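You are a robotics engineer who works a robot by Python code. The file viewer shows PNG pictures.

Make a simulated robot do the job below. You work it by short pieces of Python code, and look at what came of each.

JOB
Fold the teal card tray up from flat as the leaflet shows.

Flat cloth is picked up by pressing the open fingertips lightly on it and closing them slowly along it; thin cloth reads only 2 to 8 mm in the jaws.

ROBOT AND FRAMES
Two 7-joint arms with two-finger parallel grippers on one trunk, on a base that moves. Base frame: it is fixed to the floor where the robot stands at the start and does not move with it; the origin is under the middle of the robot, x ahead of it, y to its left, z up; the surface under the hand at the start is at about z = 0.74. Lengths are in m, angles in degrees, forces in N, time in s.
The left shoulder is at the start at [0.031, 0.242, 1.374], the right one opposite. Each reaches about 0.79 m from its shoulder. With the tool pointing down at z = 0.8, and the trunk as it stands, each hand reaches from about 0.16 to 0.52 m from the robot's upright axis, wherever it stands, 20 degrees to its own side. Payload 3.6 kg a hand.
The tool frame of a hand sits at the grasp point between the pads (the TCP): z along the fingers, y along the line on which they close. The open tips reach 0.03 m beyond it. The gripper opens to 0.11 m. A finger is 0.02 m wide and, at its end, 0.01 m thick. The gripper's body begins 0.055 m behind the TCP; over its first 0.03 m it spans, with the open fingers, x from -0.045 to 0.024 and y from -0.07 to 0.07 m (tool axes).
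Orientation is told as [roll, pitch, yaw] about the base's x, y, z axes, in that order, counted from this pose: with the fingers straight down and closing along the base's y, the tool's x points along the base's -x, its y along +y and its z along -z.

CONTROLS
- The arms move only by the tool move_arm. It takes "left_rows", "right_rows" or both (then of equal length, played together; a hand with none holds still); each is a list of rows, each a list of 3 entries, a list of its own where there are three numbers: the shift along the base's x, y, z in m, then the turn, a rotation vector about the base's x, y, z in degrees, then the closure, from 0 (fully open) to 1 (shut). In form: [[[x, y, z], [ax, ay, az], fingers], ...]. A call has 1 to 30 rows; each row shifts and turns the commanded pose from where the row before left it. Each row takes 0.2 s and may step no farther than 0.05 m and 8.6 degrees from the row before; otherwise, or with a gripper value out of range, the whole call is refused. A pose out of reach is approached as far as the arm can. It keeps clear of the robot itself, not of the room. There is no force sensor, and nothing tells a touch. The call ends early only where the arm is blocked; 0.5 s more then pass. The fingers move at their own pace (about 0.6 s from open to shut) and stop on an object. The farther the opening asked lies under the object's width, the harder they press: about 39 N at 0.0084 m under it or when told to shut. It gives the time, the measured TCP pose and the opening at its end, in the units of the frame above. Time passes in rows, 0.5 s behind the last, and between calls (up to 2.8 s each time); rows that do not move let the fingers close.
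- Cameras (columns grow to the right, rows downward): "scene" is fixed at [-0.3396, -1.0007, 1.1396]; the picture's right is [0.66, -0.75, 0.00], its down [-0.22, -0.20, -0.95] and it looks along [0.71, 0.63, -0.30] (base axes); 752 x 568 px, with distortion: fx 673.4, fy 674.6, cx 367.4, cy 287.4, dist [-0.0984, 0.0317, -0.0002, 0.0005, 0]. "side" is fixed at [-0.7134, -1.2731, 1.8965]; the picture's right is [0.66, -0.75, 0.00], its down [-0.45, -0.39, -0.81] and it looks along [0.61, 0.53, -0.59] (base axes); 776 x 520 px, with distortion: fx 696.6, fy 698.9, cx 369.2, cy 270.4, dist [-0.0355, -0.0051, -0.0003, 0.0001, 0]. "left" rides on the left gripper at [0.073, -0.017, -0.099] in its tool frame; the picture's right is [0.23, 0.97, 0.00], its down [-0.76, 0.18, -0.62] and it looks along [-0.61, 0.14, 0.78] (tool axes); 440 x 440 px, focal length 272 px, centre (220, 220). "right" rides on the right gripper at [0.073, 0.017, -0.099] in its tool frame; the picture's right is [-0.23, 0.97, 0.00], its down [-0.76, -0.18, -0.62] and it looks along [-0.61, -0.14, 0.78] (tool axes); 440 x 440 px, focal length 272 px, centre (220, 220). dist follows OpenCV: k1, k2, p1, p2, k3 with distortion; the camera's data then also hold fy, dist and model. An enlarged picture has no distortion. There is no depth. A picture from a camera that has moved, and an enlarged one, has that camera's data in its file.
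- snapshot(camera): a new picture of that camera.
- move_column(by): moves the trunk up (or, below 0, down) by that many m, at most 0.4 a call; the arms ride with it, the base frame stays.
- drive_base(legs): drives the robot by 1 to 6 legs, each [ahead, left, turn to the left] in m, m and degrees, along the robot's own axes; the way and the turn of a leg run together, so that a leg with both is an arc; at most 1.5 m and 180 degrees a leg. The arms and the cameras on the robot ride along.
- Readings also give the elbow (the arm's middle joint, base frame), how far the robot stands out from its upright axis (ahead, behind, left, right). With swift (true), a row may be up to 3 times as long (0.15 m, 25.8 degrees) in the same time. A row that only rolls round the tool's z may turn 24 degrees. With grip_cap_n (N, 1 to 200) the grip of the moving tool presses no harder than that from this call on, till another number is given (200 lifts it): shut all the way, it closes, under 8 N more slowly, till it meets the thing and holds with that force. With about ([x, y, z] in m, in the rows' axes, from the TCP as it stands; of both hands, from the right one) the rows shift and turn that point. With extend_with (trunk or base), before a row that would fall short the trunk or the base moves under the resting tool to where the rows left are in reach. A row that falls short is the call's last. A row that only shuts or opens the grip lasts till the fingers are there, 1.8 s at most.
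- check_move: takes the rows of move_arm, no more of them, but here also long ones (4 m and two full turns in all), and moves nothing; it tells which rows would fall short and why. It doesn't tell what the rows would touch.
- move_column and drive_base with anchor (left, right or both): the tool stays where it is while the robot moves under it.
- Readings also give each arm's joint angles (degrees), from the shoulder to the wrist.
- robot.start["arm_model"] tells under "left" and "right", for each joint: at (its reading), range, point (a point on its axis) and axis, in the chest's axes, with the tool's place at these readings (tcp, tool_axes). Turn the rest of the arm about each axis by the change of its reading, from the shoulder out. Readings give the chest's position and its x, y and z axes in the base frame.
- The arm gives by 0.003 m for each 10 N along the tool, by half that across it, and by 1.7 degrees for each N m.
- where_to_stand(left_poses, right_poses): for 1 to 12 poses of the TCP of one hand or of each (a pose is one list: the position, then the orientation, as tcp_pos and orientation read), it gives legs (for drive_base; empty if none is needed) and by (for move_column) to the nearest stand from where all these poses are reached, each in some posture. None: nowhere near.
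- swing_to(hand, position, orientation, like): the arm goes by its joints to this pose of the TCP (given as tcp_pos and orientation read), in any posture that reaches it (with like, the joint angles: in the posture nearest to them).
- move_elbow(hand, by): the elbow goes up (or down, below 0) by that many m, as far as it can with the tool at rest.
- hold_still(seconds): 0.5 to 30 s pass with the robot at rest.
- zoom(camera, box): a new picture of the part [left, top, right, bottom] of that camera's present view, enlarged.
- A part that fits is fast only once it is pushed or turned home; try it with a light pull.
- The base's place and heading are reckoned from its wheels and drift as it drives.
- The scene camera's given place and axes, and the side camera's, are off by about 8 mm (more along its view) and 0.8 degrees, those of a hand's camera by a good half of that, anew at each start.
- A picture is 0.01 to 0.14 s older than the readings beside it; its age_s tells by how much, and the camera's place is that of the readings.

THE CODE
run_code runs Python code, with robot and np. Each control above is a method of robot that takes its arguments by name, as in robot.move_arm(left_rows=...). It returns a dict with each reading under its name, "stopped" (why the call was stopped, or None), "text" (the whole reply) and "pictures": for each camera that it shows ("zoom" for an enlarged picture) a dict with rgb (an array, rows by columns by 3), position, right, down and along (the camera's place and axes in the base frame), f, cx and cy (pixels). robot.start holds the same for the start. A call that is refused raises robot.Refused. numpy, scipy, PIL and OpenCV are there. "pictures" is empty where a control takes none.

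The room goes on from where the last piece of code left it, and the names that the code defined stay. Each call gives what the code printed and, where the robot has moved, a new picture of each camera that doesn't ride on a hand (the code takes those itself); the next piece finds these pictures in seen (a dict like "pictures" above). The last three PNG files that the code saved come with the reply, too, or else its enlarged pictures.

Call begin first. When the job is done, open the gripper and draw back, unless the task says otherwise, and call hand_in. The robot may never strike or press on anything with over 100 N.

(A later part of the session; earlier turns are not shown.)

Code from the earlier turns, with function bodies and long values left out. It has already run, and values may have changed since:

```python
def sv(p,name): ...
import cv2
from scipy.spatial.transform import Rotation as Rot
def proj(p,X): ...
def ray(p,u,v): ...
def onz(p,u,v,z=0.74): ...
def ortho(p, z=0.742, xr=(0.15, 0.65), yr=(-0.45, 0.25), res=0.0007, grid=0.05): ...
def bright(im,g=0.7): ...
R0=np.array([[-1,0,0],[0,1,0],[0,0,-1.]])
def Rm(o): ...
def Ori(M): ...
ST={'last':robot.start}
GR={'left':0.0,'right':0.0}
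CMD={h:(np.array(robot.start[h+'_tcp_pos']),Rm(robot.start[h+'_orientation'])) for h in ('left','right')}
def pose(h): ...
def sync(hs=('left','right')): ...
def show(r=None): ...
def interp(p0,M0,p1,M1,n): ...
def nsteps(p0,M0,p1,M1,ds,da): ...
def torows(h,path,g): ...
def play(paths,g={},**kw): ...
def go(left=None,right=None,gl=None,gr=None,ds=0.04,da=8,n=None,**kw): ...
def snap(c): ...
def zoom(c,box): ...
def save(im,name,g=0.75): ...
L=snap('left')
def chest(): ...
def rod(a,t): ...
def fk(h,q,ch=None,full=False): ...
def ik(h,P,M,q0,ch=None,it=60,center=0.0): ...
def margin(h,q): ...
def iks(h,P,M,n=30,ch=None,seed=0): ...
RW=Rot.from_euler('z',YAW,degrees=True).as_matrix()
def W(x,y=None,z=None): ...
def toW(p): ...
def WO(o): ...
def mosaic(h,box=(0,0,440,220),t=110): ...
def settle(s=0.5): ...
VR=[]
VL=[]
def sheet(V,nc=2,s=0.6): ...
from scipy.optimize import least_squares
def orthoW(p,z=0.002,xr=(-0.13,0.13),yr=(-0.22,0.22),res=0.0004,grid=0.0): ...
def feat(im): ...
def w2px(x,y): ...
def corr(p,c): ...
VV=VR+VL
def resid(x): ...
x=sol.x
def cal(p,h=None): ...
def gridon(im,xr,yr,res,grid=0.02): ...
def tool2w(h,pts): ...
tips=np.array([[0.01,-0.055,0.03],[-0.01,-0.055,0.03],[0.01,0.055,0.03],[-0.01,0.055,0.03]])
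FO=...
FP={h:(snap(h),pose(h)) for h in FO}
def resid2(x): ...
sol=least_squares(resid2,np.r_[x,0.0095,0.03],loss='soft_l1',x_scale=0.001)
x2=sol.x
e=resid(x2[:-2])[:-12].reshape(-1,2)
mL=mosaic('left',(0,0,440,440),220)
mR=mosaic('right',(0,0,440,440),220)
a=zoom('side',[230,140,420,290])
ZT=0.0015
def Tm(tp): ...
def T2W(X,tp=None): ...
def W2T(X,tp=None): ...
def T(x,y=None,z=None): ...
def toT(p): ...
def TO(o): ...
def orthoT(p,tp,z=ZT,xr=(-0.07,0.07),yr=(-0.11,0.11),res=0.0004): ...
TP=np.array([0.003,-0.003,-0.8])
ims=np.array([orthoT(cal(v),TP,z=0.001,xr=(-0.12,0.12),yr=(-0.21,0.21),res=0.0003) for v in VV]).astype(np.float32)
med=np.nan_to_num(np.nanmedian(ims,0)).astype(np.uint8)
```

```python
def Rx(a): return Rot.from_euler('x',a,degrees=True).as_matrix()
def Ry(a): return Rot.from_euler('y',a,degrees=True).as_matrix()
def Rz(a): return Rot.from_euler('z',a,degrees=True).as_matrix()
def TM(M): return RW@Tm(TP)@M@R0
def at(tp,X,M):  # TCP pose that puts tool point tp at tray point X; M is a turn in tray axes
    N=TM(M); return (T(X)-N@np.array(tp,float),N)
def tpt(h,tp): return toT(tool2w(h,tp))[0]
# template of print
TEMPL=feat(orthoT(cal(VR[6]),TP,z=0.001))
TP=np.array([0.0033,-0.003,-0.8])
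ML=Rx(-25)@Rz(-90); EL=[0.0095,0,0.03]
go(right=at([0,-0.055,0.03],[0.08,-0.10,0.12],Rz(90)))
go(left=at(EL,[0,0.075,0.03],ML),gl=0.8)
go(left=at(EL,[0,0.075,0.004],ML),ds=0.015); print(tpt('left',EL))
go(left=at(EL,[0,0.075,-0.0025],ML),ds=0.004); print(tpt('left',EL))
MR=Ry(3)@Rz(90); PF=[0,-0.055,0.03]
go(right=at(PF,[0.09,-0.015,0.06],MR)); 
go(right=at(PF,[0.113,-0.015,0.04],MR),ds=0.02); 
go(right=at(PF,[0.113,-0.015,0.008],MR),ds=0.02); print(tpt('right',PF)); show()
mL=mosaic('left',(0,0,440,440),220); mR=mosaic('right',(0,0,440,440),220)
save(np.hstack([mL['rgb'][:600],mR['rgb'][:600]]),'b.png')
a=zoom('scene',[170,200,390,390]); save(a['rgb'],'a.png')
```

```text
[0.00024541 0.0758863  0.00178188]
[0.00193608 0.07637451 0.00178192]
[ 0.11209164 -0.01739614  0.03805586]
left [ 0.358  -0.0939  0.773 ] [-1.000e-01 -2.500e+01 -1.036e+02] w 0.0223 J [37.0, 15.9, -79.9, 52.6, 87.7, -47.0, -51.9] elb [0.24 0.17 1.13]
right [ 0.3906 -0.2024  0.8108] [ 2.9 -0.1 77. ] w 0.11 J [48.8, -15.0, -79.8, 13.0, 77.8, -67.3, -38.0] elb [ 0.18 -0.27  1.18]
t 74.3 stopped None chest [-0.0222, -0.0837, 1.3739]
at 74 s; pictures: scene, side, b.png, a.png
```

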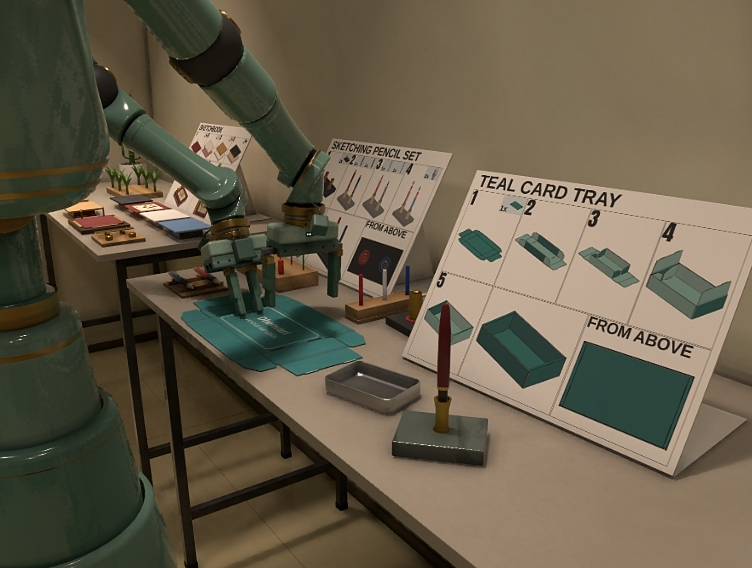

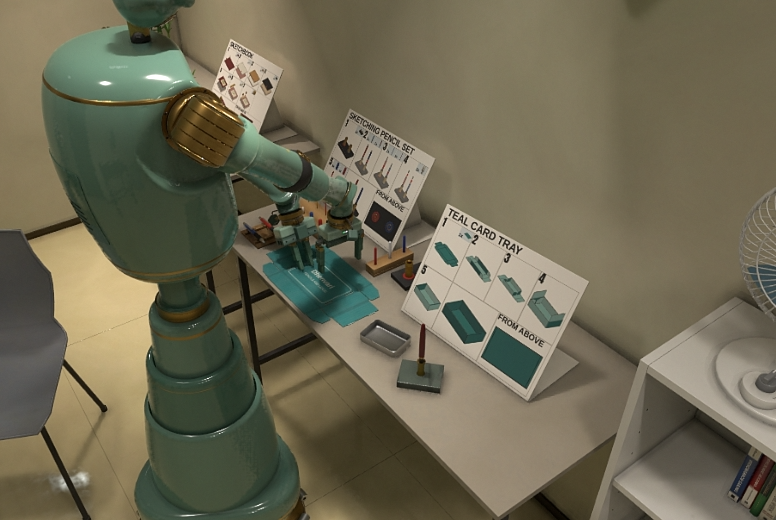

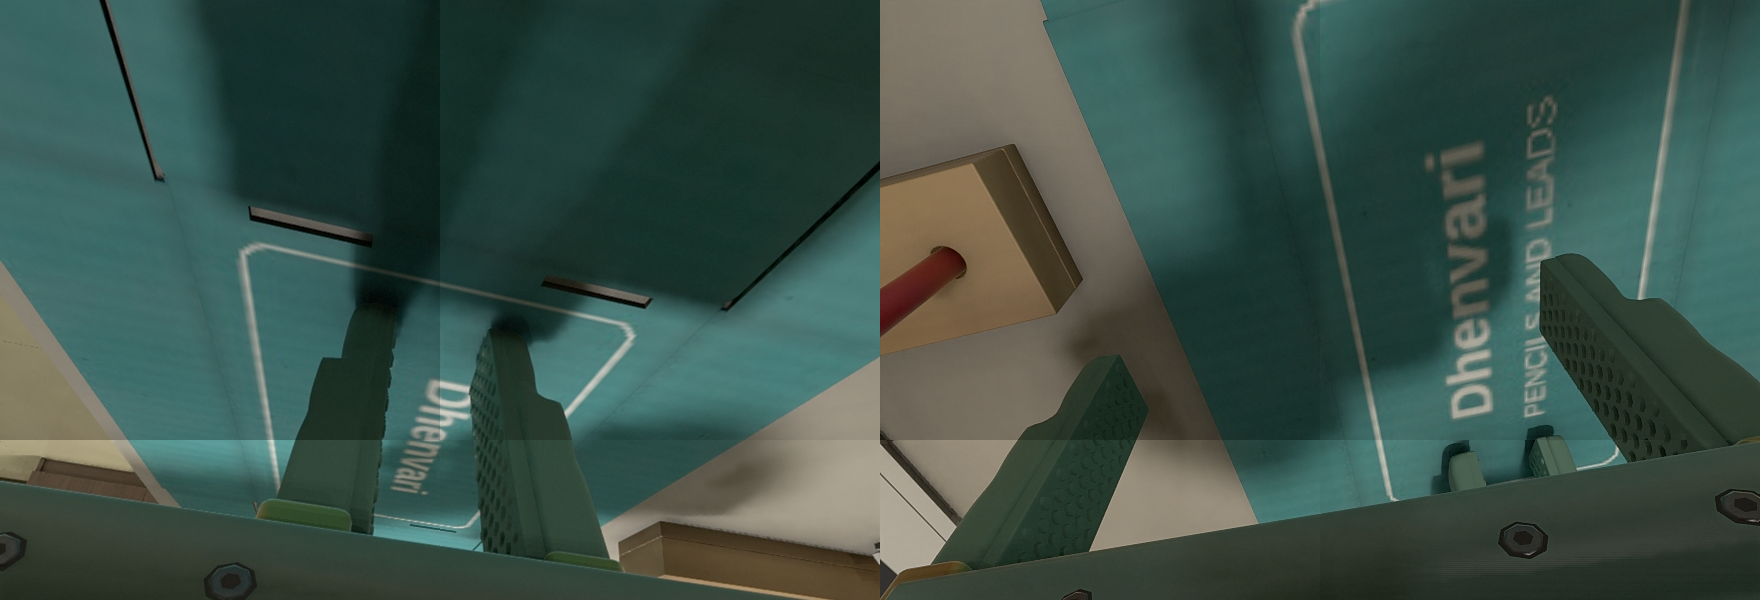

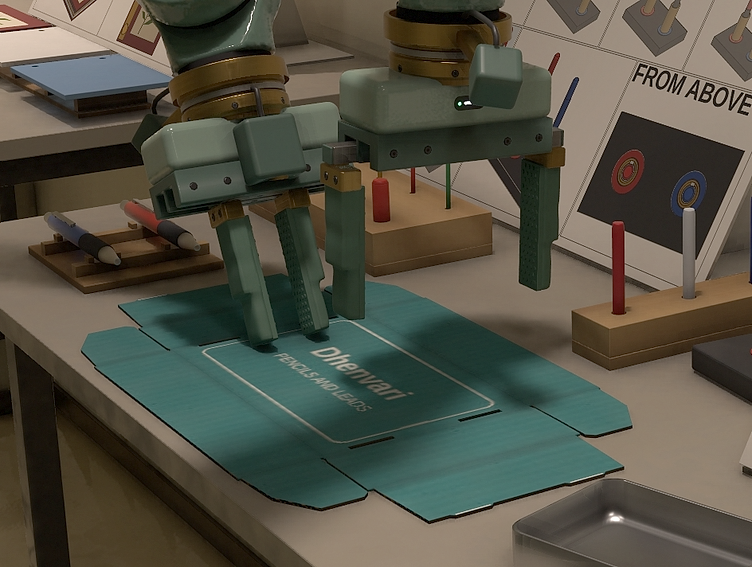

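```python
print(ST['last']['text'])
print(ST['last'].keys())
```

```text
t: 74.3
left_tcp_pos: [0.358, -0.0939, 0.773]
left_orientation: [-0.1, -25.0, -103.6]
left_grip_width: 0.0223
left_joint angles: [37.0, 15.9, -79.9, 52.6, 87.7, -47.0, -51.9]
left_elbow: [0.2398, 0.1654, 1.1266]
right_tcp_pos: [0.3906, -0.2024, 0.8108]
right_orientation: [2.9, -0.1, 77.0]
right_grip_width: 0.11
right_joint angles: [48.8, -15.0, -79.8, 13.0, 77.8, -67.3, -38.0]
right_elbow: [0.1804, -0.269, 1.178]
right hand out of reach, approached as far as the arm can: row 1 (row 1: the arm is stretched; short by 0.015 m and 0.0 degrees)
right joints allow a turn about the tool's z of: [210.0, -130.0]
trunk travel left (down, up): [-0.488, 0.275]
robot x, y, heading: [-0.036, -0.079, -12.8]
stands out: [0.514, 0.306, 0.372, 0.307]
chest position: [-0.0222, -0.0837, 1.3739]
chest axes: [[0.975, -0.22, -0.0307], [0.2201, 0.9755, -0.0004], [0.03, -0.0063, 0.9995]]
dict_keys(['stopped', 'text', 't', 'left_tcp_pos', 'left_orientation', 'left_grip_width', 'left_joint angles', 'left_elbow', 'right_tcp_pos', 'right_orientation', 'right_grip_width', 'right_joint angles', 'right_elbow', 'right hand out of reach, approached as far as the arm can', "right joints allow a turn about the tool's z of", 'trunk travel left (down, up)', 'robot x, y, heading', 'stands out', 'chest position', 'chest axes', 'pictures'])
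at 74 s; pictures: none, as the robot has not moved
```

```python
class Short(Exception): pass
def play(paths,g={},**kw):
    n=max(len(v) for v in paths.values())
    paths={h:v+[v[-1]]*(n-len(v)) for h,v in paths.items()}
    for h in g: GR[h]=g[h]
    for i in range(0,n,30):
        a={h+'_rows':torows(h,v[i:i+30],GR[h]) for h,v in paths.items()}
        r=robot.move_arm(**a,**kw); ST['last']=r
        for h,v in paths.items(): CMD[h]=v[i:i+30][-1]
        odd=[k for k in r if k not in KNOWN and 'joints allow' not in k]
        for k in odd: print('NOTE',k,':',r[k])
        if r['stopped'] or any('reach' in k or 'short' in k for k in odd):
            print('STOPPED',r['stopped']); sync(paths.keys()); raise Short()
    return r
KNOWN=set(robot.start.keys())
def rel(h,d,**kw):
    return go(**{h:(CMD[h][0]+RW@Tm(TP)@np.array(d,float),None)},**kw)
sync(['right']); rel('right',[-0.02,-0.02,0.06]); rel('left',[0,0,0.03],ds=0.015)
r=robot.move_column(by=-0.1,anchor='both'); ST['last']=r; sync(); print(r['text'])
```

```text
t: 78.2
left_tcp_pos: [0.356, -0.094, 0.7978]
left_orientation: [0.0, -24.9, -103.5]
left_grip_width: 0.022
left_joint angles: [47.6, 32.2, -83.6, 90.9, 79.9, -59.8, -18.8]
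left_elbow: [0.2858, 0.2399, 1.0733]
right_tcp_pos: [0.3648, -0.2164, 0.8703]
right_orientation: [3.0, -0.1, 77.1]
right_grip_width: 0.11
right_joint angles: [59.4, 16.2, -82.3, 85.6, 92.0, -103.6, 11.1]
right_elbow: [0.1935, -0.4435, 1.104]
trunk travel left (down, up): [-0.388, 0.375]
robot x, y, heading: [-0.036, -0.079, -12.8]
stands out: [0.493, 0.306, 0.451, 0.366]
chest position: [-0.0057, -0.0885, 1.279]
chest axes: [[0.9725, -0.2195, -0.0784], [0.2201, 0.9755, -0.0001], [0.0765, -0.0172, 0.9969]]
at 78 s; pictures: scene, side
```

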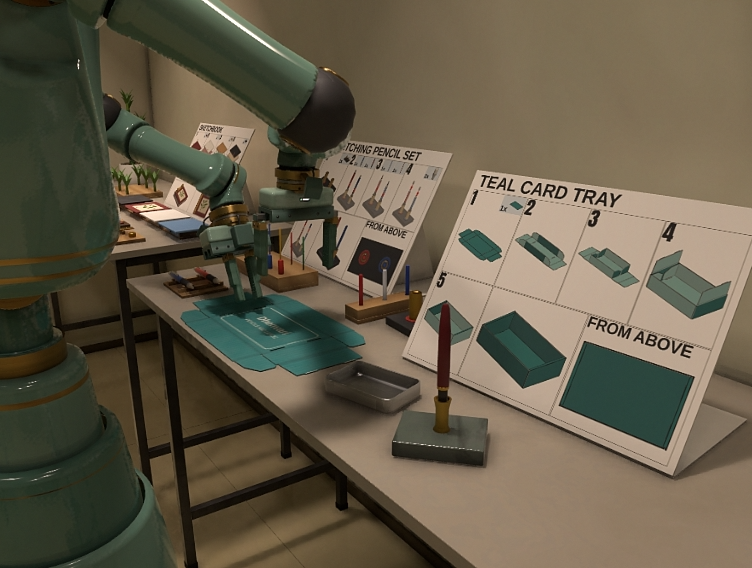

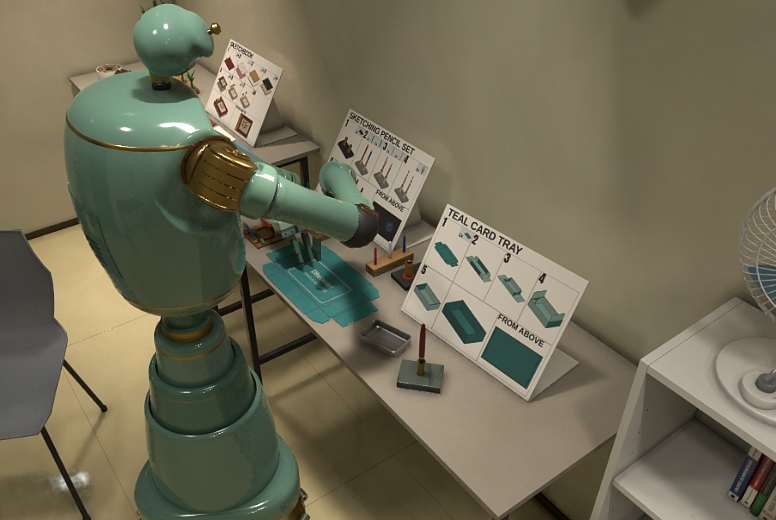

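```python
def trim(hs=('left','right'),n=3,d=0.003):
    # in free air: average several readings to tie CMD to the true pose
    E={h:[] for h in hs}; A={h:[] for h in hs}
    for k in range(2*n):
        s=d if k%2==0 else -d
        play({h:[(CMD[h][0]+[0,0,s],CMD[h][1])]*2 for h in hs})
        for h in hs:
            p,M=pose(h); E[h].append(p-CMD[h][0]); A[h].append(Rot.from_matrix(M@CMD[h][1].T).as_rotvec())
    for h in hs:
        e=np.mean(E[h],0); a=np.mean(A[h],0); print('trim',h,np.round(e*1000,1),np.round(np.std(E[h],0)*1000,1),np.round(np.degrees(a),2))
        CMD[h]=(CMD[h][0]+e,Rot.from_rotvec(a).as_matrix()@CMD[h][1])
trim()
def locate(p,tp0=None,vis=False):
    tp=np.array(TP if tp0 is None else tp0,float)
    for it,m in enumerate((40,12,6)):
        f=feat(orthoT(p,tp,xr=(-0.07-m*0.0004,0.07+m*0.0004),yr=(-0.11-m*0.0004,0.11+m*0.0004)))
        A=[];B=[]
        for (x,y) in TPTS:
            i=int(round((0.07-x)/0.0004)); j=int(round((0.11-y)/0.0004)); s=24
            Tt=TEMPL[i-s:i+s+1,j-s:j+s+1]; I=f[i-s:i+s+2*m+1,j-s:j+s+2*m+1]
            c=cv2.matchTemplate(I,Tt,cv2.TM_CCOEFF_NORMED); _,mx,_,(a,b)=cv2.minMaxLoc(c)
            if mx>0.75 and 0<a<2*m and 0<b<2*m:
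                da=(c[b,a-1]-c[b,a+1])/(2*(c[b,a-1]-2*c[b,a]+c[b,a+1])); db=(c[b-1,a]-c[b+1,a])/(2*(c[b-1,a]-2*c[b,a]+c[b+1,a]))
                A.append([x,y,0]); B.append(T2W([x-(b+db-m)*0.0004,y-(a+da-m)*0.0004,0],tp))
        if len(A)<2: return None,0,None
        A=np.array(A);B=np.array(B)
        s=least_squares(lambda t:(T2W(A,t*[1e-3,1e-3,1])-B)[:,:2].ravel()*1000,tp*[1e3,1e3,1],loss='cauchy',f_scale=0.7); tp=s.x*[1e-3,1e-3,1]
    return np.round(tp,4),len(A),round(float(np.median(np.abs(s.fun))),2)
TPTS=[(0.011,y) for y in (-0.04,-0.02,0,0.02,0.04)]+[(-0.013,y) for y in (-0.045,-0.022,0,0.022,0.045)]+[(-0.045,0.086),(-0.045,-0.086),(0.045,-0.086),(0.045,0.086),(0.02,-0.094),(-0.02,-0.094),(-0.02,0.094)]
# centre the template on the printed frame
t=TEMPL; 
def peak(v,i0,w=12):
    s=v[i0-w:i0+w+1]; s=np.clip(s-np.median(s)-0.3*(s.max()-np.median(s)),0,None); return i0-w+(s*np.arange(2*w+1)).sum()/s.sum()
for y in (-0.07,0.0,0.05):
    j=int((0.11-y)/0.0004); v=t[:,j-15:j+15].mean(1); print('y',y,[round(70-0.4*peak(v,int((0.07-x)/0.0004)),2) for x in (0.048,-0.048)])
for x in (-0.035,0.0):
    i=int((0.07-x)/0.0004); v=t[i-15:i+15].mean(0); print('x',x,[round(110-0.4*peak(v,int((0.11-y)/0.0004),9),2) for y in (0.088,-0.088)])
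save(orthoT(cal(VR[6]),[0.003,-0.003,-0.8],z=0.001),'a.png')
```

```text
trim left [ 0.4  0.4 -1.1] [1.  0.8 0.4] [0. 0. 0.]
trim right [ 0.6 -0.3  0.6] [0.6 0.6 0.5] [0. 0. 0.]
y -0.07 [np.float64(48.25), np.float64(-48.03)]
y 0.0 [np.float64(48.22), np.float64(-48.09)]
y 0.05 [np.float64(48.14), np.float64(-48.2)]
x -0.035 [np.float64(89.54), np.float64(-86.26)]
x 0.0 [np.float64(89.62), np.float64(-85.85)]
at 83 s; pictures: scene, side, a.png
```

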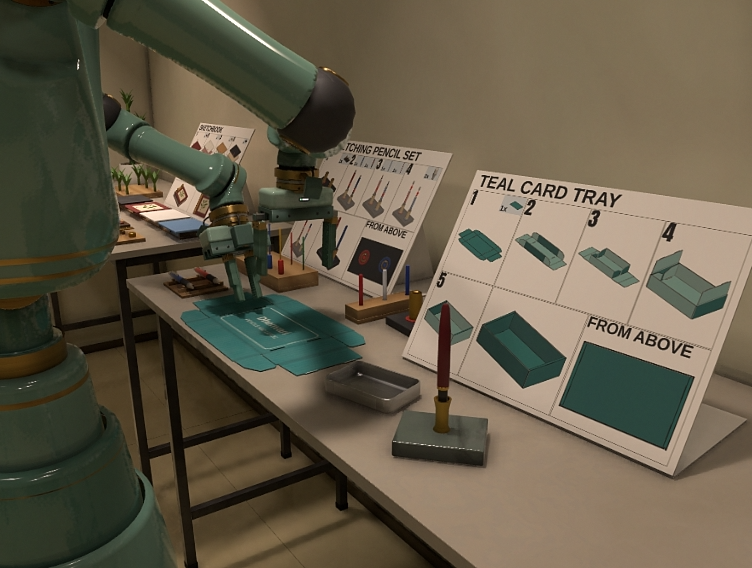

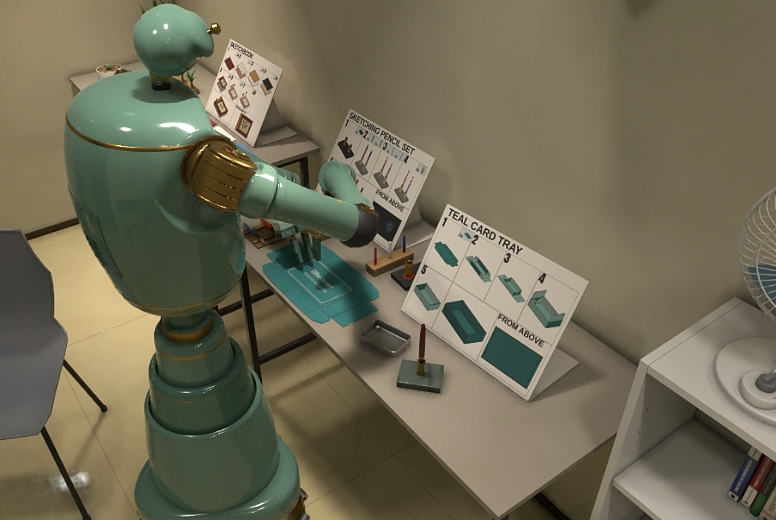

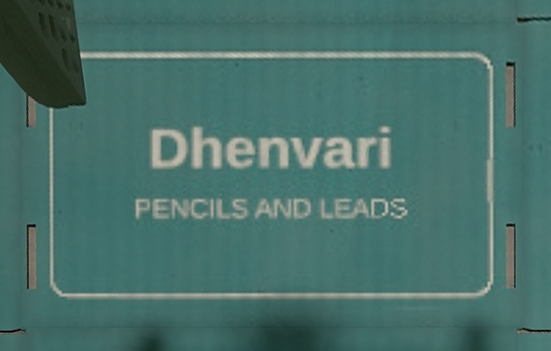

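```python
TEMPL=feat(orthoT(cal(VR[6]),[0.003,-0.003+0.0017,-0.8],z=0.001))
TPTS=[p for p in TPTS if p!=(0.045,0.086)]
def look(name='b.png',hs=('left','right')):
    global mL,mR
    out=[]
    for h in hs:
        m=mosaic(h,(0,0,440,440),220); out.append(m['rgb'][:600])
        if h=='left': mL=m
        else: mR=m
        print('loc',h,locate(cal(m)))
    save(np.hstack(out),name)
for v in (VR[0],VR[3],VL[0],VL[4]): print(locate(cal(v)))
go(left=at(EL,[0,0.075,0.005],ML),ds=0.015); 
go(left=at(EL,[0,0.075,-0.003],ML),ds=0.004); print(tpt('left',EL))
go(right=at(PF,[0.113,-0.015,0.05],MR)); 
go(right=at(PF,[0.113,-0.015,0.006],MR),ds=0.02); print(tpt('right',PF))
for z in (0.003,0.001,0.0,-0.001):
    go(right=at(PF,[0.113,-0.015,z],MR)); print(z,tpt('right',PF))
show(); look()
a=zoom('scene',[220,220,380,360]); save(a['rgb'],'a.png')
```

```text
(array([ 0.0031, -0.0024, -0.9323]), 16, 0.11)
(array([ 0.0022, -0.0025, -0.7336]), 14, 0.06)
(array([ 0.0037, -0.0027, -0.925 ]), 15, 0.05)
(array([ 0.0019, -0.0024, -1.0317]), 16, 0.07)
[0.00049488 0.07345842 0.00201029]
[ 0.11283956 -0.01498618  0.00626962]
0.003 [ 0.11263922 -0.01495861  0.00325586]
0.001 [ 0.11262843 -0.01584031  0.00165581]
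0.0 [ 0.11272599 -0.01572408  0.00145581]
-0.001 [ 0.11271964 -0.01564997  0.00144245]
left [ 0.3559 -0.0963  0.7732] [ 1.000e-01 -2.520e+01 -1.031e+02] w 0.022 J [45.5, 30.1, -83.5, 85.9, 78.9, -56.5, -22.6] elb [0.28 0.23 1.07]
right [ 0.3916 -0.2004  0.774 ] [ 2.7  0.  76.6] w 0.11 J [52.6, 3.5, -82.0, 56.6, 79.4, -87.0, -8.1] elb [ 0.19 -0.37  1.07]
t 88.7 stopped None chest [-0.0077, -0.0882, 1.2777]
loc left (array([ 0.0043, -0.0069, -0.9688]), 7, 0.29)
loc right (array([ 0.0061, -0.0046, -0.6491]), 8, 0.14)
at 89 s; pictures: scene, side, b.png, a.png
```

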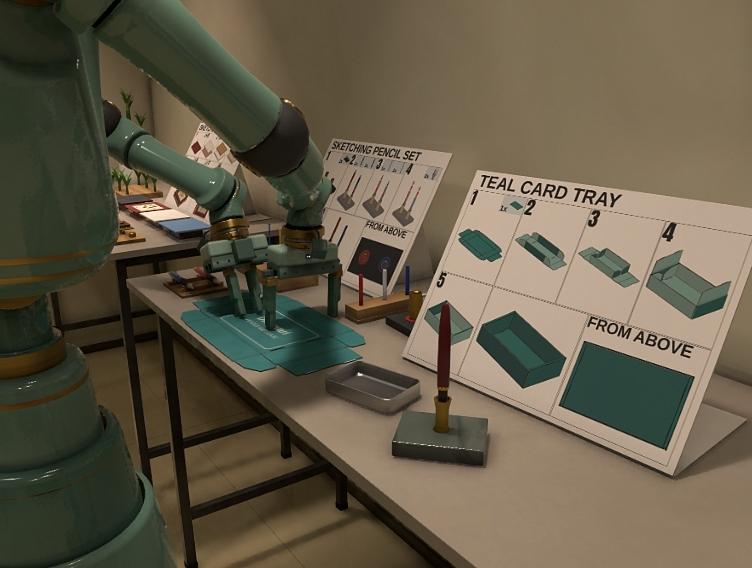

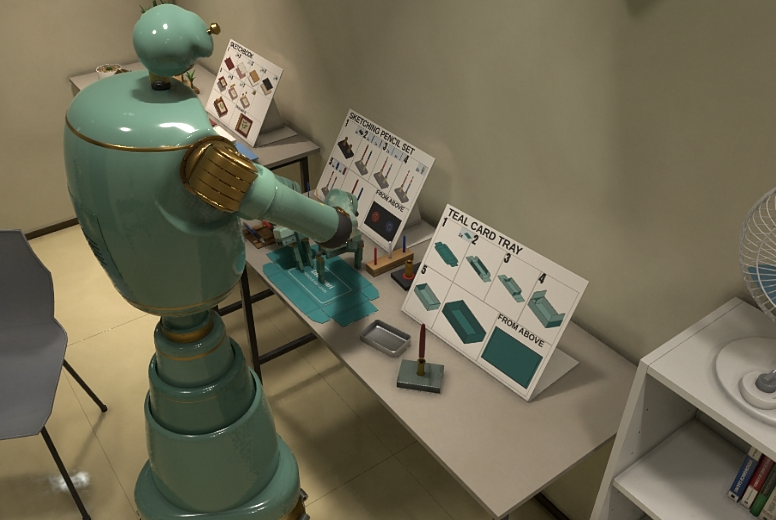

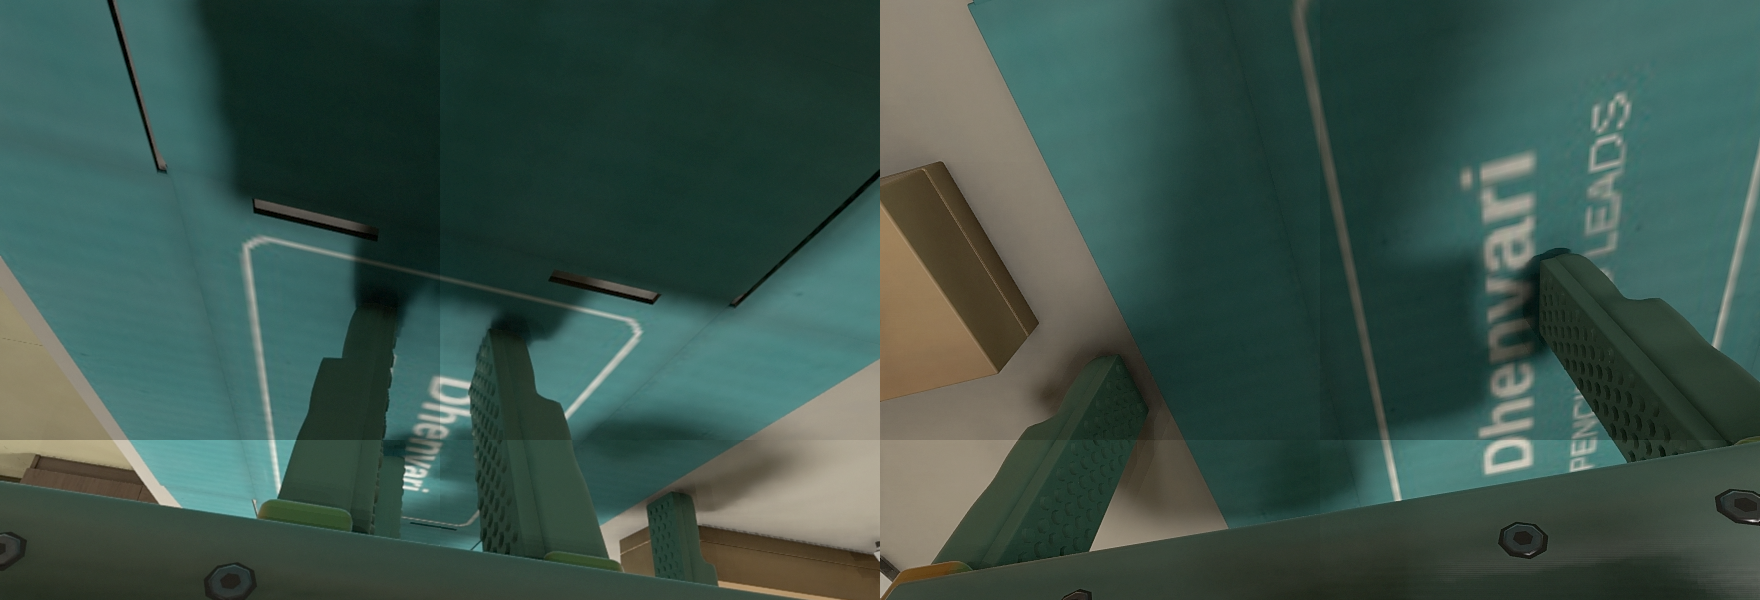

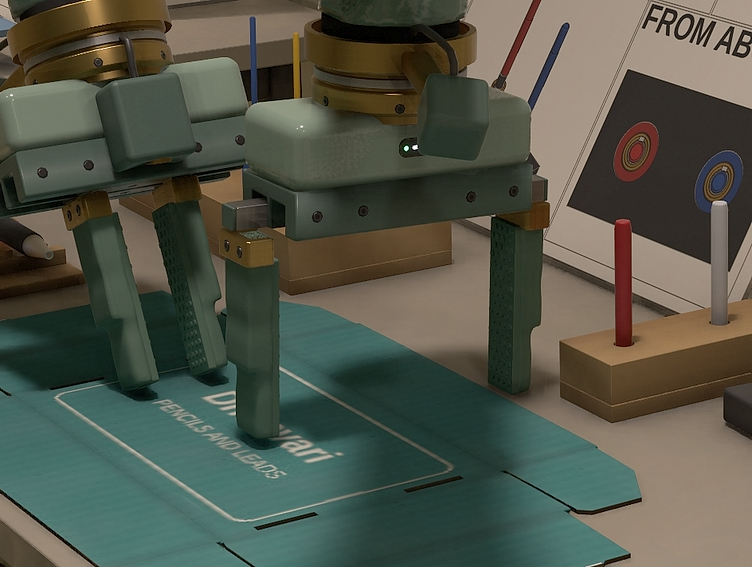

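```python
go(right=at(PF,[0.113,-0.015,0.001],MR)); print(tpt('right',PF))
r=go(gr=0.18,n=6,grip_cap_n=5); print(r['right_grip_width'],tpt('right',PF),r['right_orientation'])
look()
a=zoom('scene',[280,280,380,355]); save(a['rgb'],'a.png')
```

```text
[ 0.11258262 -0.01558852  0.00195586]
0.0899 [ 0.11315556 -0.01398127  0.0005232 ] [2.4, 0.1, 76.4]
loc left (array([ 4.0000e-04, -5.4000e-03, -2.7188e+00]), 5, 0.08)
loc right (array([ 0.0026, -0.005 , -1.9345]), 6, 0.1)
at 92 s; pictures: scene, side, b.png, a.png
```

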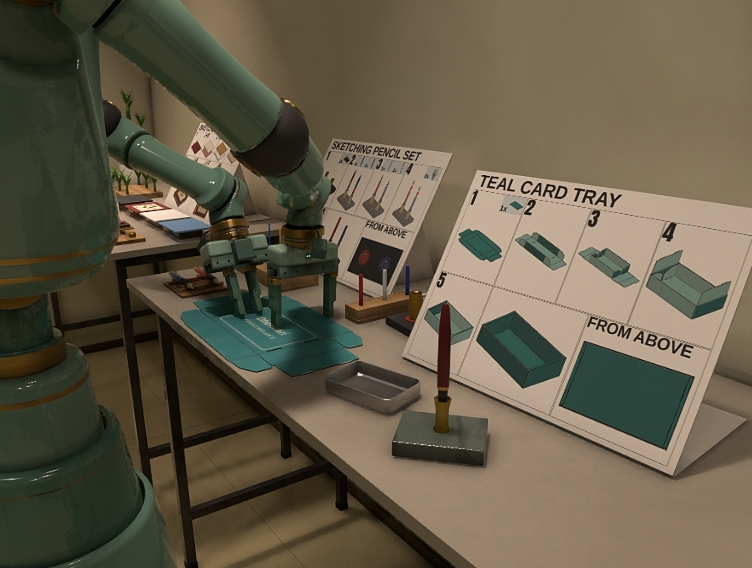

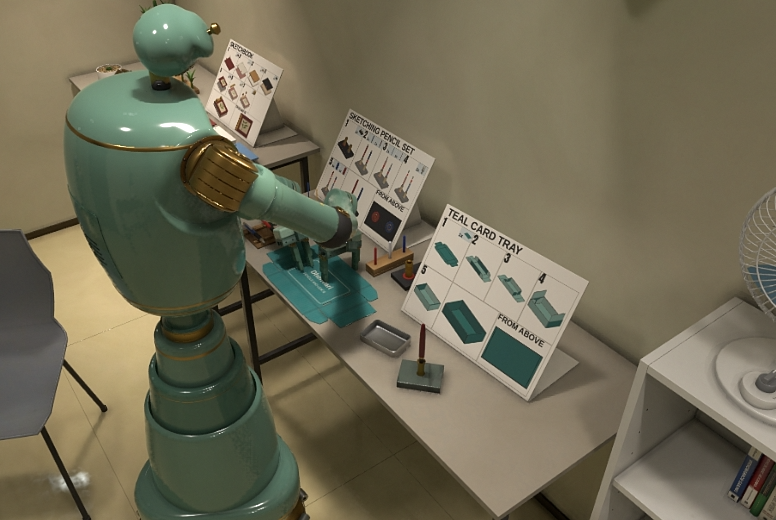

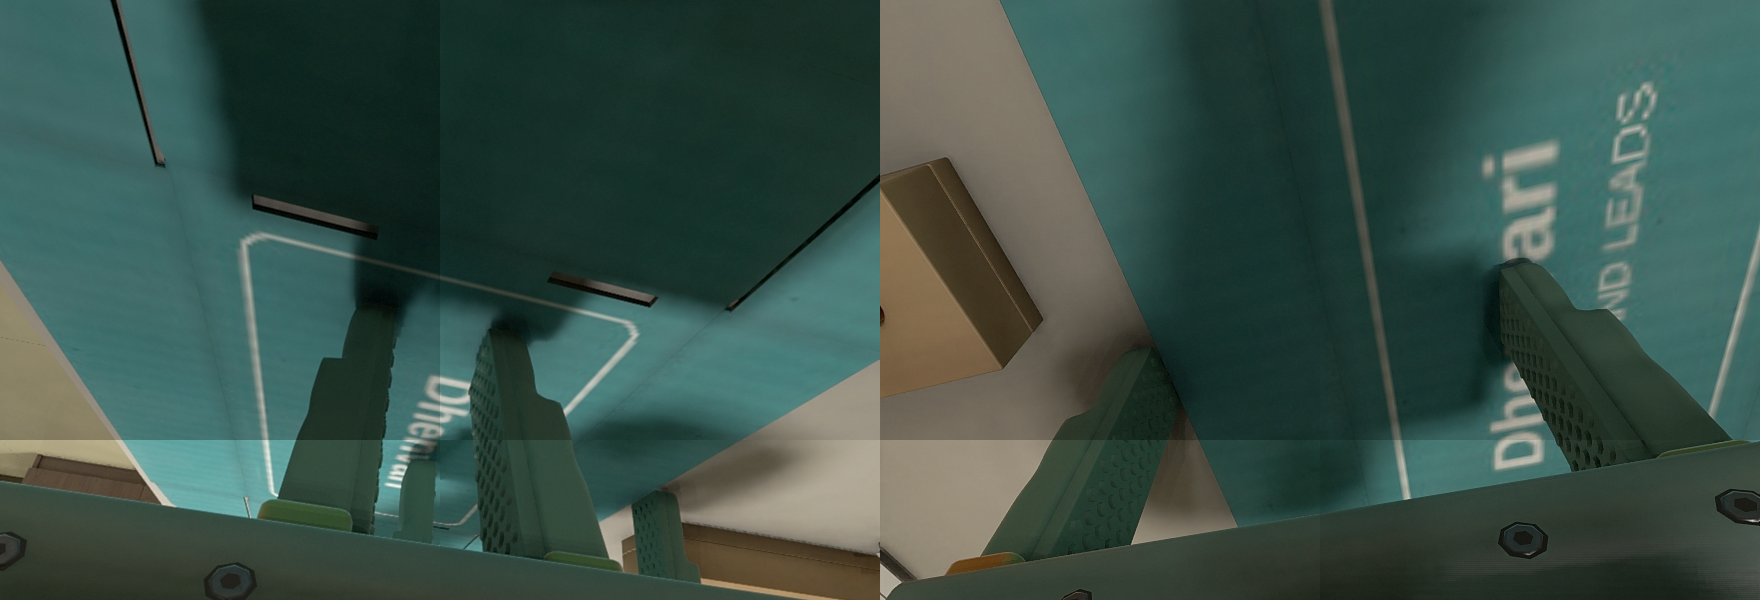

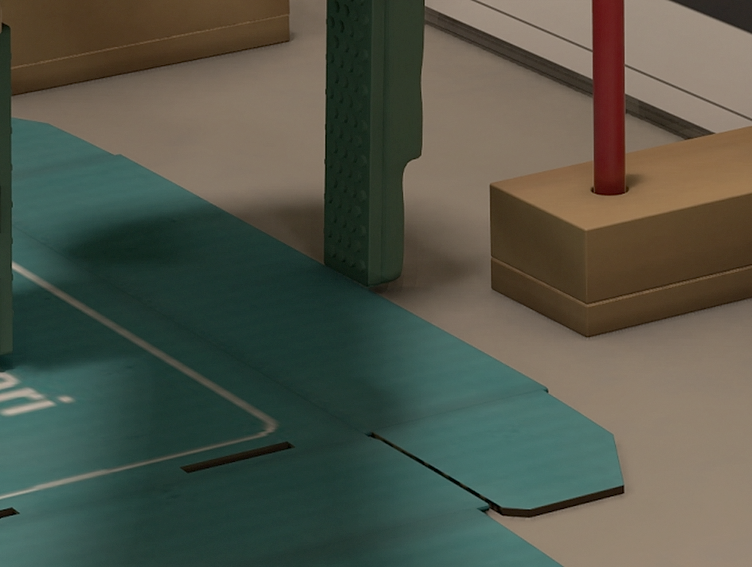

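```python
def pad(h,side,w=None):
    w=0.11*(1-GR[h]) if w is None else w
    return np.array([0,side*w/2,0.03])
P=pad('right',-1); x0=0.103; path=[]
for ph in (1,2,4,6,8,10,12,14,16,18):
    a=np.radians(ph); path.append(at(P,[x0-0.046*(1-np.cos(a))-min(0.002,0.0005+ph*0.00012),-0.015,0.001+0.046*np.sin(a)],MR))
r=play({'right':path}); print(r['right_grip_width'],tpt('right',P),r['right_orientation'])
look()
a=zoom('scene',[280,280,380,355]); save(a['rgb'],'a.png')
```

```text
0.0896 [ 0.0987001  -0.01489598  0.01508506] [2.6, -0.1, 76.5]
loc left (array([ 6.000e-04, -5.400e-03, -2.597e+00]), 7, 0.1)
loc right (array([ 0.0025, -0.0045, -1.9255]), 7, 0.07)
at 94 s; pictures: scene, side, b.png, a.png
```

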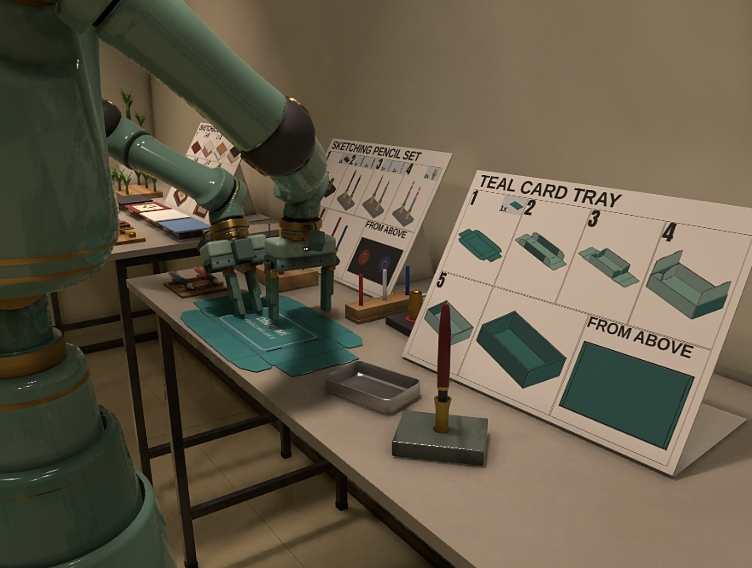

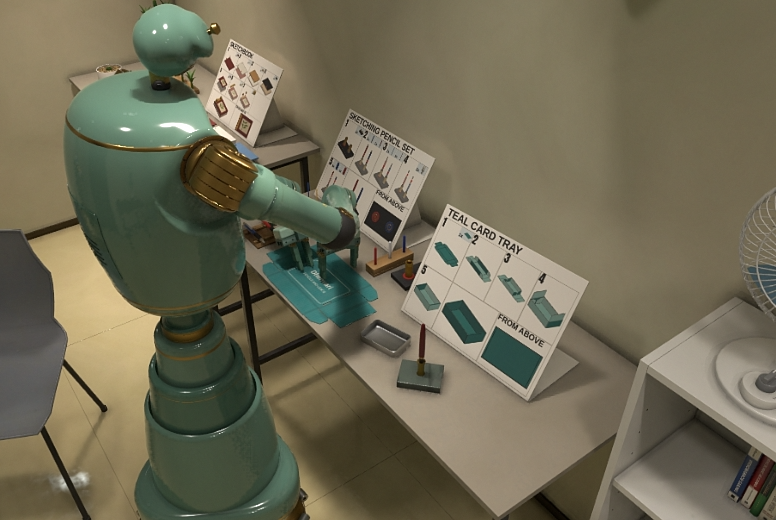

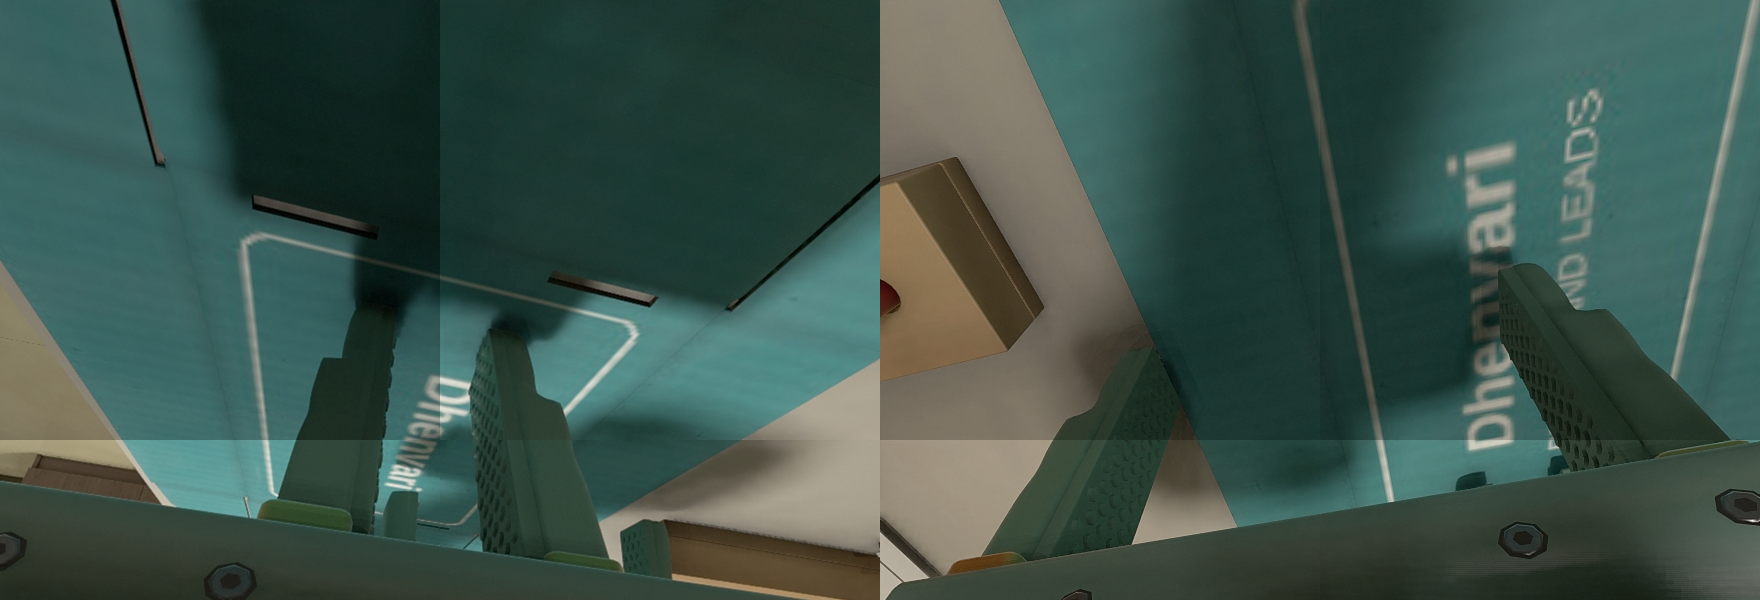

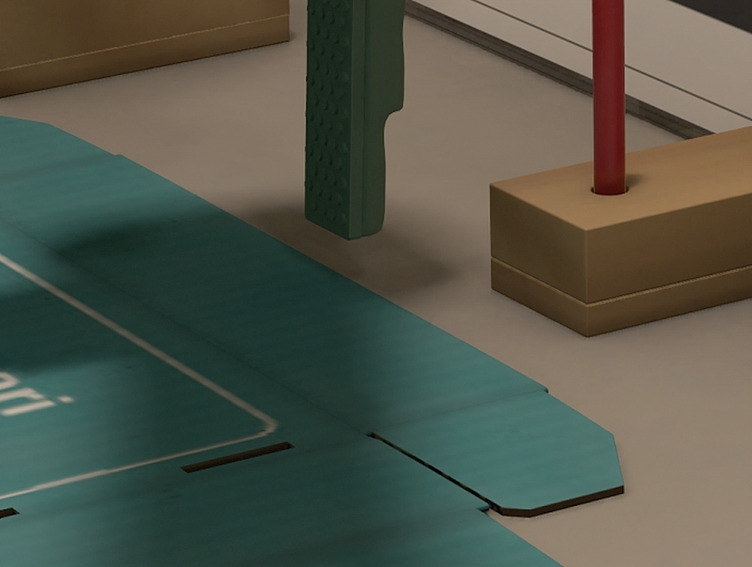

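```python
TP=np.array([0.0025,-0.0048,-2.0])
rel('left',[0,0,-0.003]); 
MR=Ry(2.2)@Rz(90)
go(right=at(PF,[0.112,-0.012,0.015],MR),gr=0.0,n=3,grip_cap_n=200)
go(right=at(PF,[0.112,-0.012,0.0],MR),ds=0.005); print(tpt('right',PF),ST['last']['right_orientation'])
for x in (0.109,0.107,0.1055,0.104):
    go(right=at(PF,[x,-0.012,0.0],MR)); print(x,tpt('right',PF),ST['last']['right_orientation'],locate(cal(mosaic('right',(220,0,440,220),220))))
a=zoom('scene',[300,290,370,342]); save(a['rgb'],'a.png')
path=[at(PF,[0.104-0.0009*k,-0.012,0.001*k],MR) for k in range(1,9)]
r=play({'right':path}); print(r['right_grip_width'],tpt('right',PF),r['right_orientation'])
look()
a=zoom('scene',[300,290,370,342]); save(a['rgb'],'c.png')
```

```text
[ 0.11089474 -0.01160696  0.00050518] [2.1, 0.3, 75.3]
0.109 [ 0.10860644 -0.01206655  0.00239373] [1.9, 0.4, 75.2] (array([ 0.0022, -0.0042, -2.0454]), 6, 0.04)
0.107 [ 1.07978809e-01 -1.24354420e-02  9.37338255e-05] [1.9, 0.4, 75.2] (array([ 0.003 , -0.0038, -2.0599]), 6, 0.1)
0.1055 [ 0.10534006 -0.01295914  0.00049339] [1.9, 0.3, 75.2] (array([ 1.7000e-03, -4.2000e-03, -2.0237e+00]), 6, 0.1)
0.104 [ 0.10639331 -0.01138858  0.00107605] [1.6, 0.1, 75.3] (array([ 0.0042, -0.0054, -1.9111]), 6, 0.17)
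0.1098 [ 0.09613067 -0.01235633  0.00900474] [2.1, 0.0, 75.2]
loc left (array([ 0.    , -0.0054, -2.9224]), 7, 0.1)
loc right (array([ 0.003 , -0.0048, -2.3797]), 9, 0.23)
at 101 s; pictures: scene, side, a.png, b.png, c.png
```

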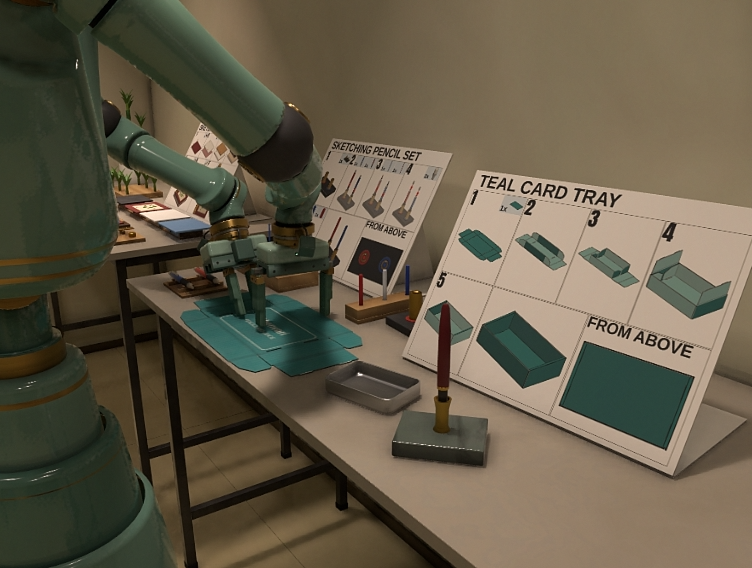

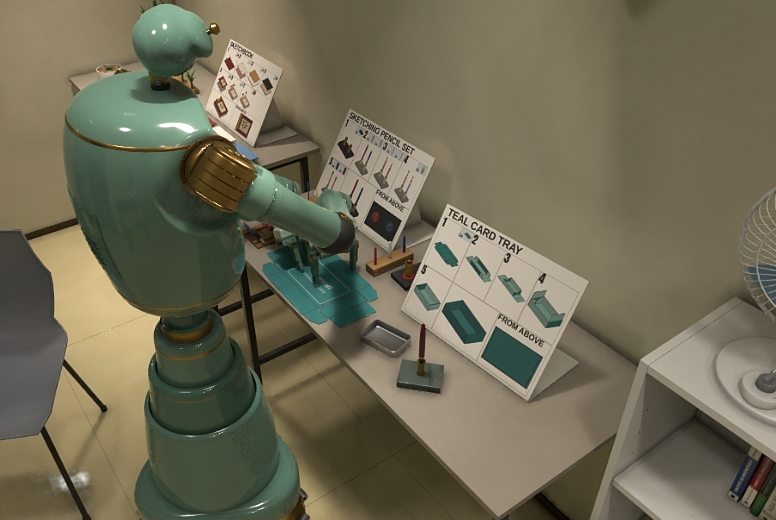

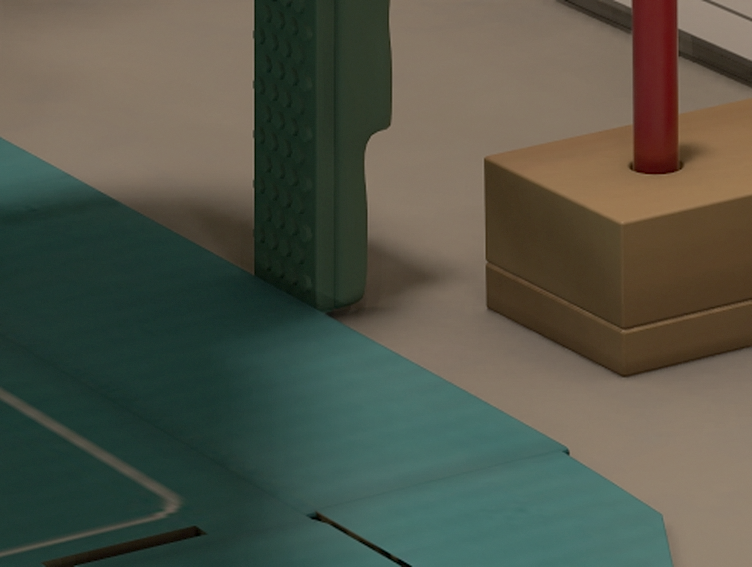

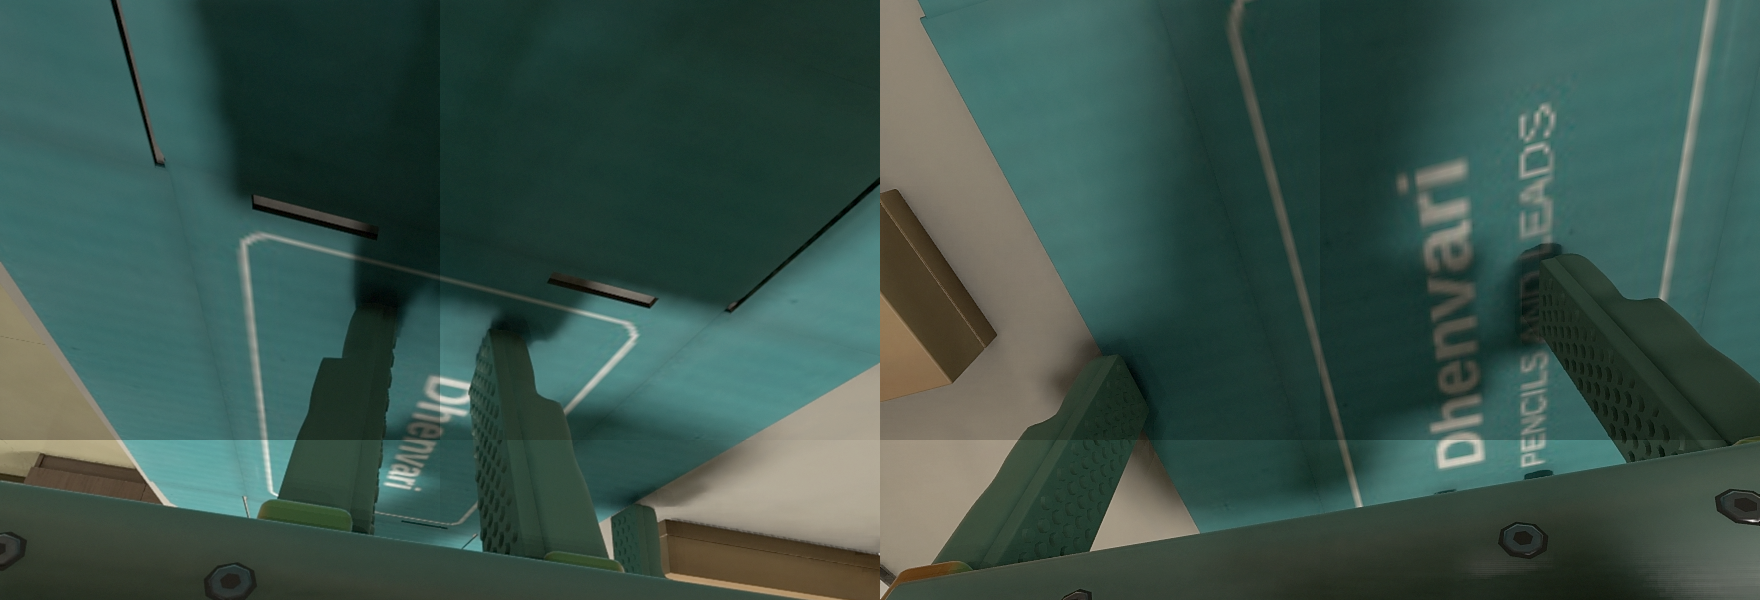

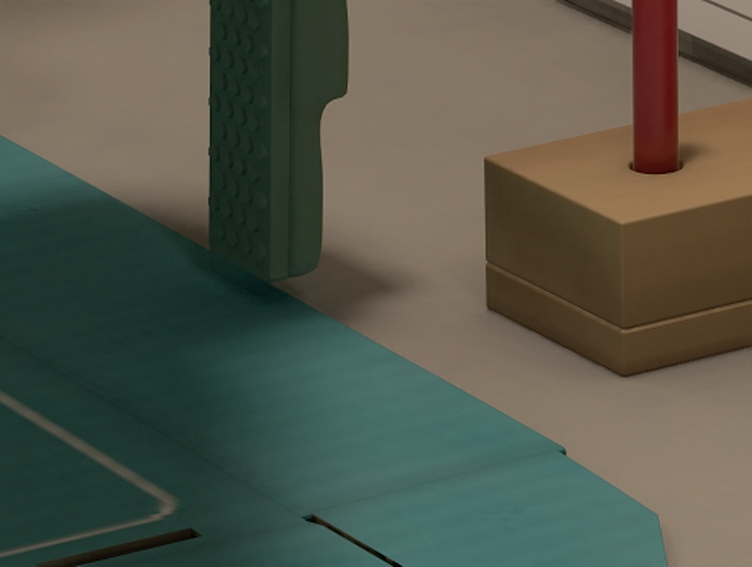

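```python
TP=np.array([0.0015,-0.005,-2.5])
MLh=Rx(-25)@Rz(-90); MRh=Rx(25)@Rz(90)
rel('right',[0,0,0.02],ds=0.02); rel('left',[0,0,0.015],ds=0.01)
go(right=at(EL,[0.015,-0.075,0.03],MRh),left=at(EL,[0.015,0.075,0.015],MLh),gr=0.8)
go(right=at(EL,[0.015,-0.075,0.004],MRh),left=at(EL,[0.015,0.075,0.004],MLh),ds=0.01)
go(right=at(EL,[0.015,-0.075,-0.0003],MRh),left=at(EL,[0.015,0.075,-0.0003],MLh),ds=0.003)
print(tpt('left',EL),tpt('right',EL))
look()
go(right=at(EL,[-0.005,-0.075,-0.0003],MRh),left=at(EL,[-0.005,0.075,-0.0003],MLh),ds=0.004)
TP0=TP.copy(); TP[0]-=0.015
look(); show()
```

```text
[0.01479614 0.07409905 0.00330321] [ 0.01463877 -0.07707951  0.00199606]
loc left (array([-0.    , -0.0044, -2.8426]), 6, 0.17)
loc right (array([ 0.0023, -0.0053, -2.0186]), 5, 0.24)
loc left (array([-0.013 , -0.0054, -2.8268]), 7, 0.12)
loc right (array([-0.01  , -0.0024, -2.2937]), 9, 0.18)
left [ 0.3502 -0.0965  0.7732] [   0.   -25.  -104.8] w 0.022 J [45.4, 30.2, -83.6, 86.5, 79.1, -57.3, -23.4] elb [0.28 0.23 1.06]
right [ 0.3104 -0.2496  0.7733] [ -0.1 -24.9  74.6] w 0.0217 J [37.3, 32.2, -73.3, 89.7, 74.4, -61.9, -20.4] elb [ 0.08 -0.5   1.05]
t 107.4 stopped None chest [-0.0058, -0.0883, 1.2782]
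at 107 s; pictures: scene, side, b.png
```

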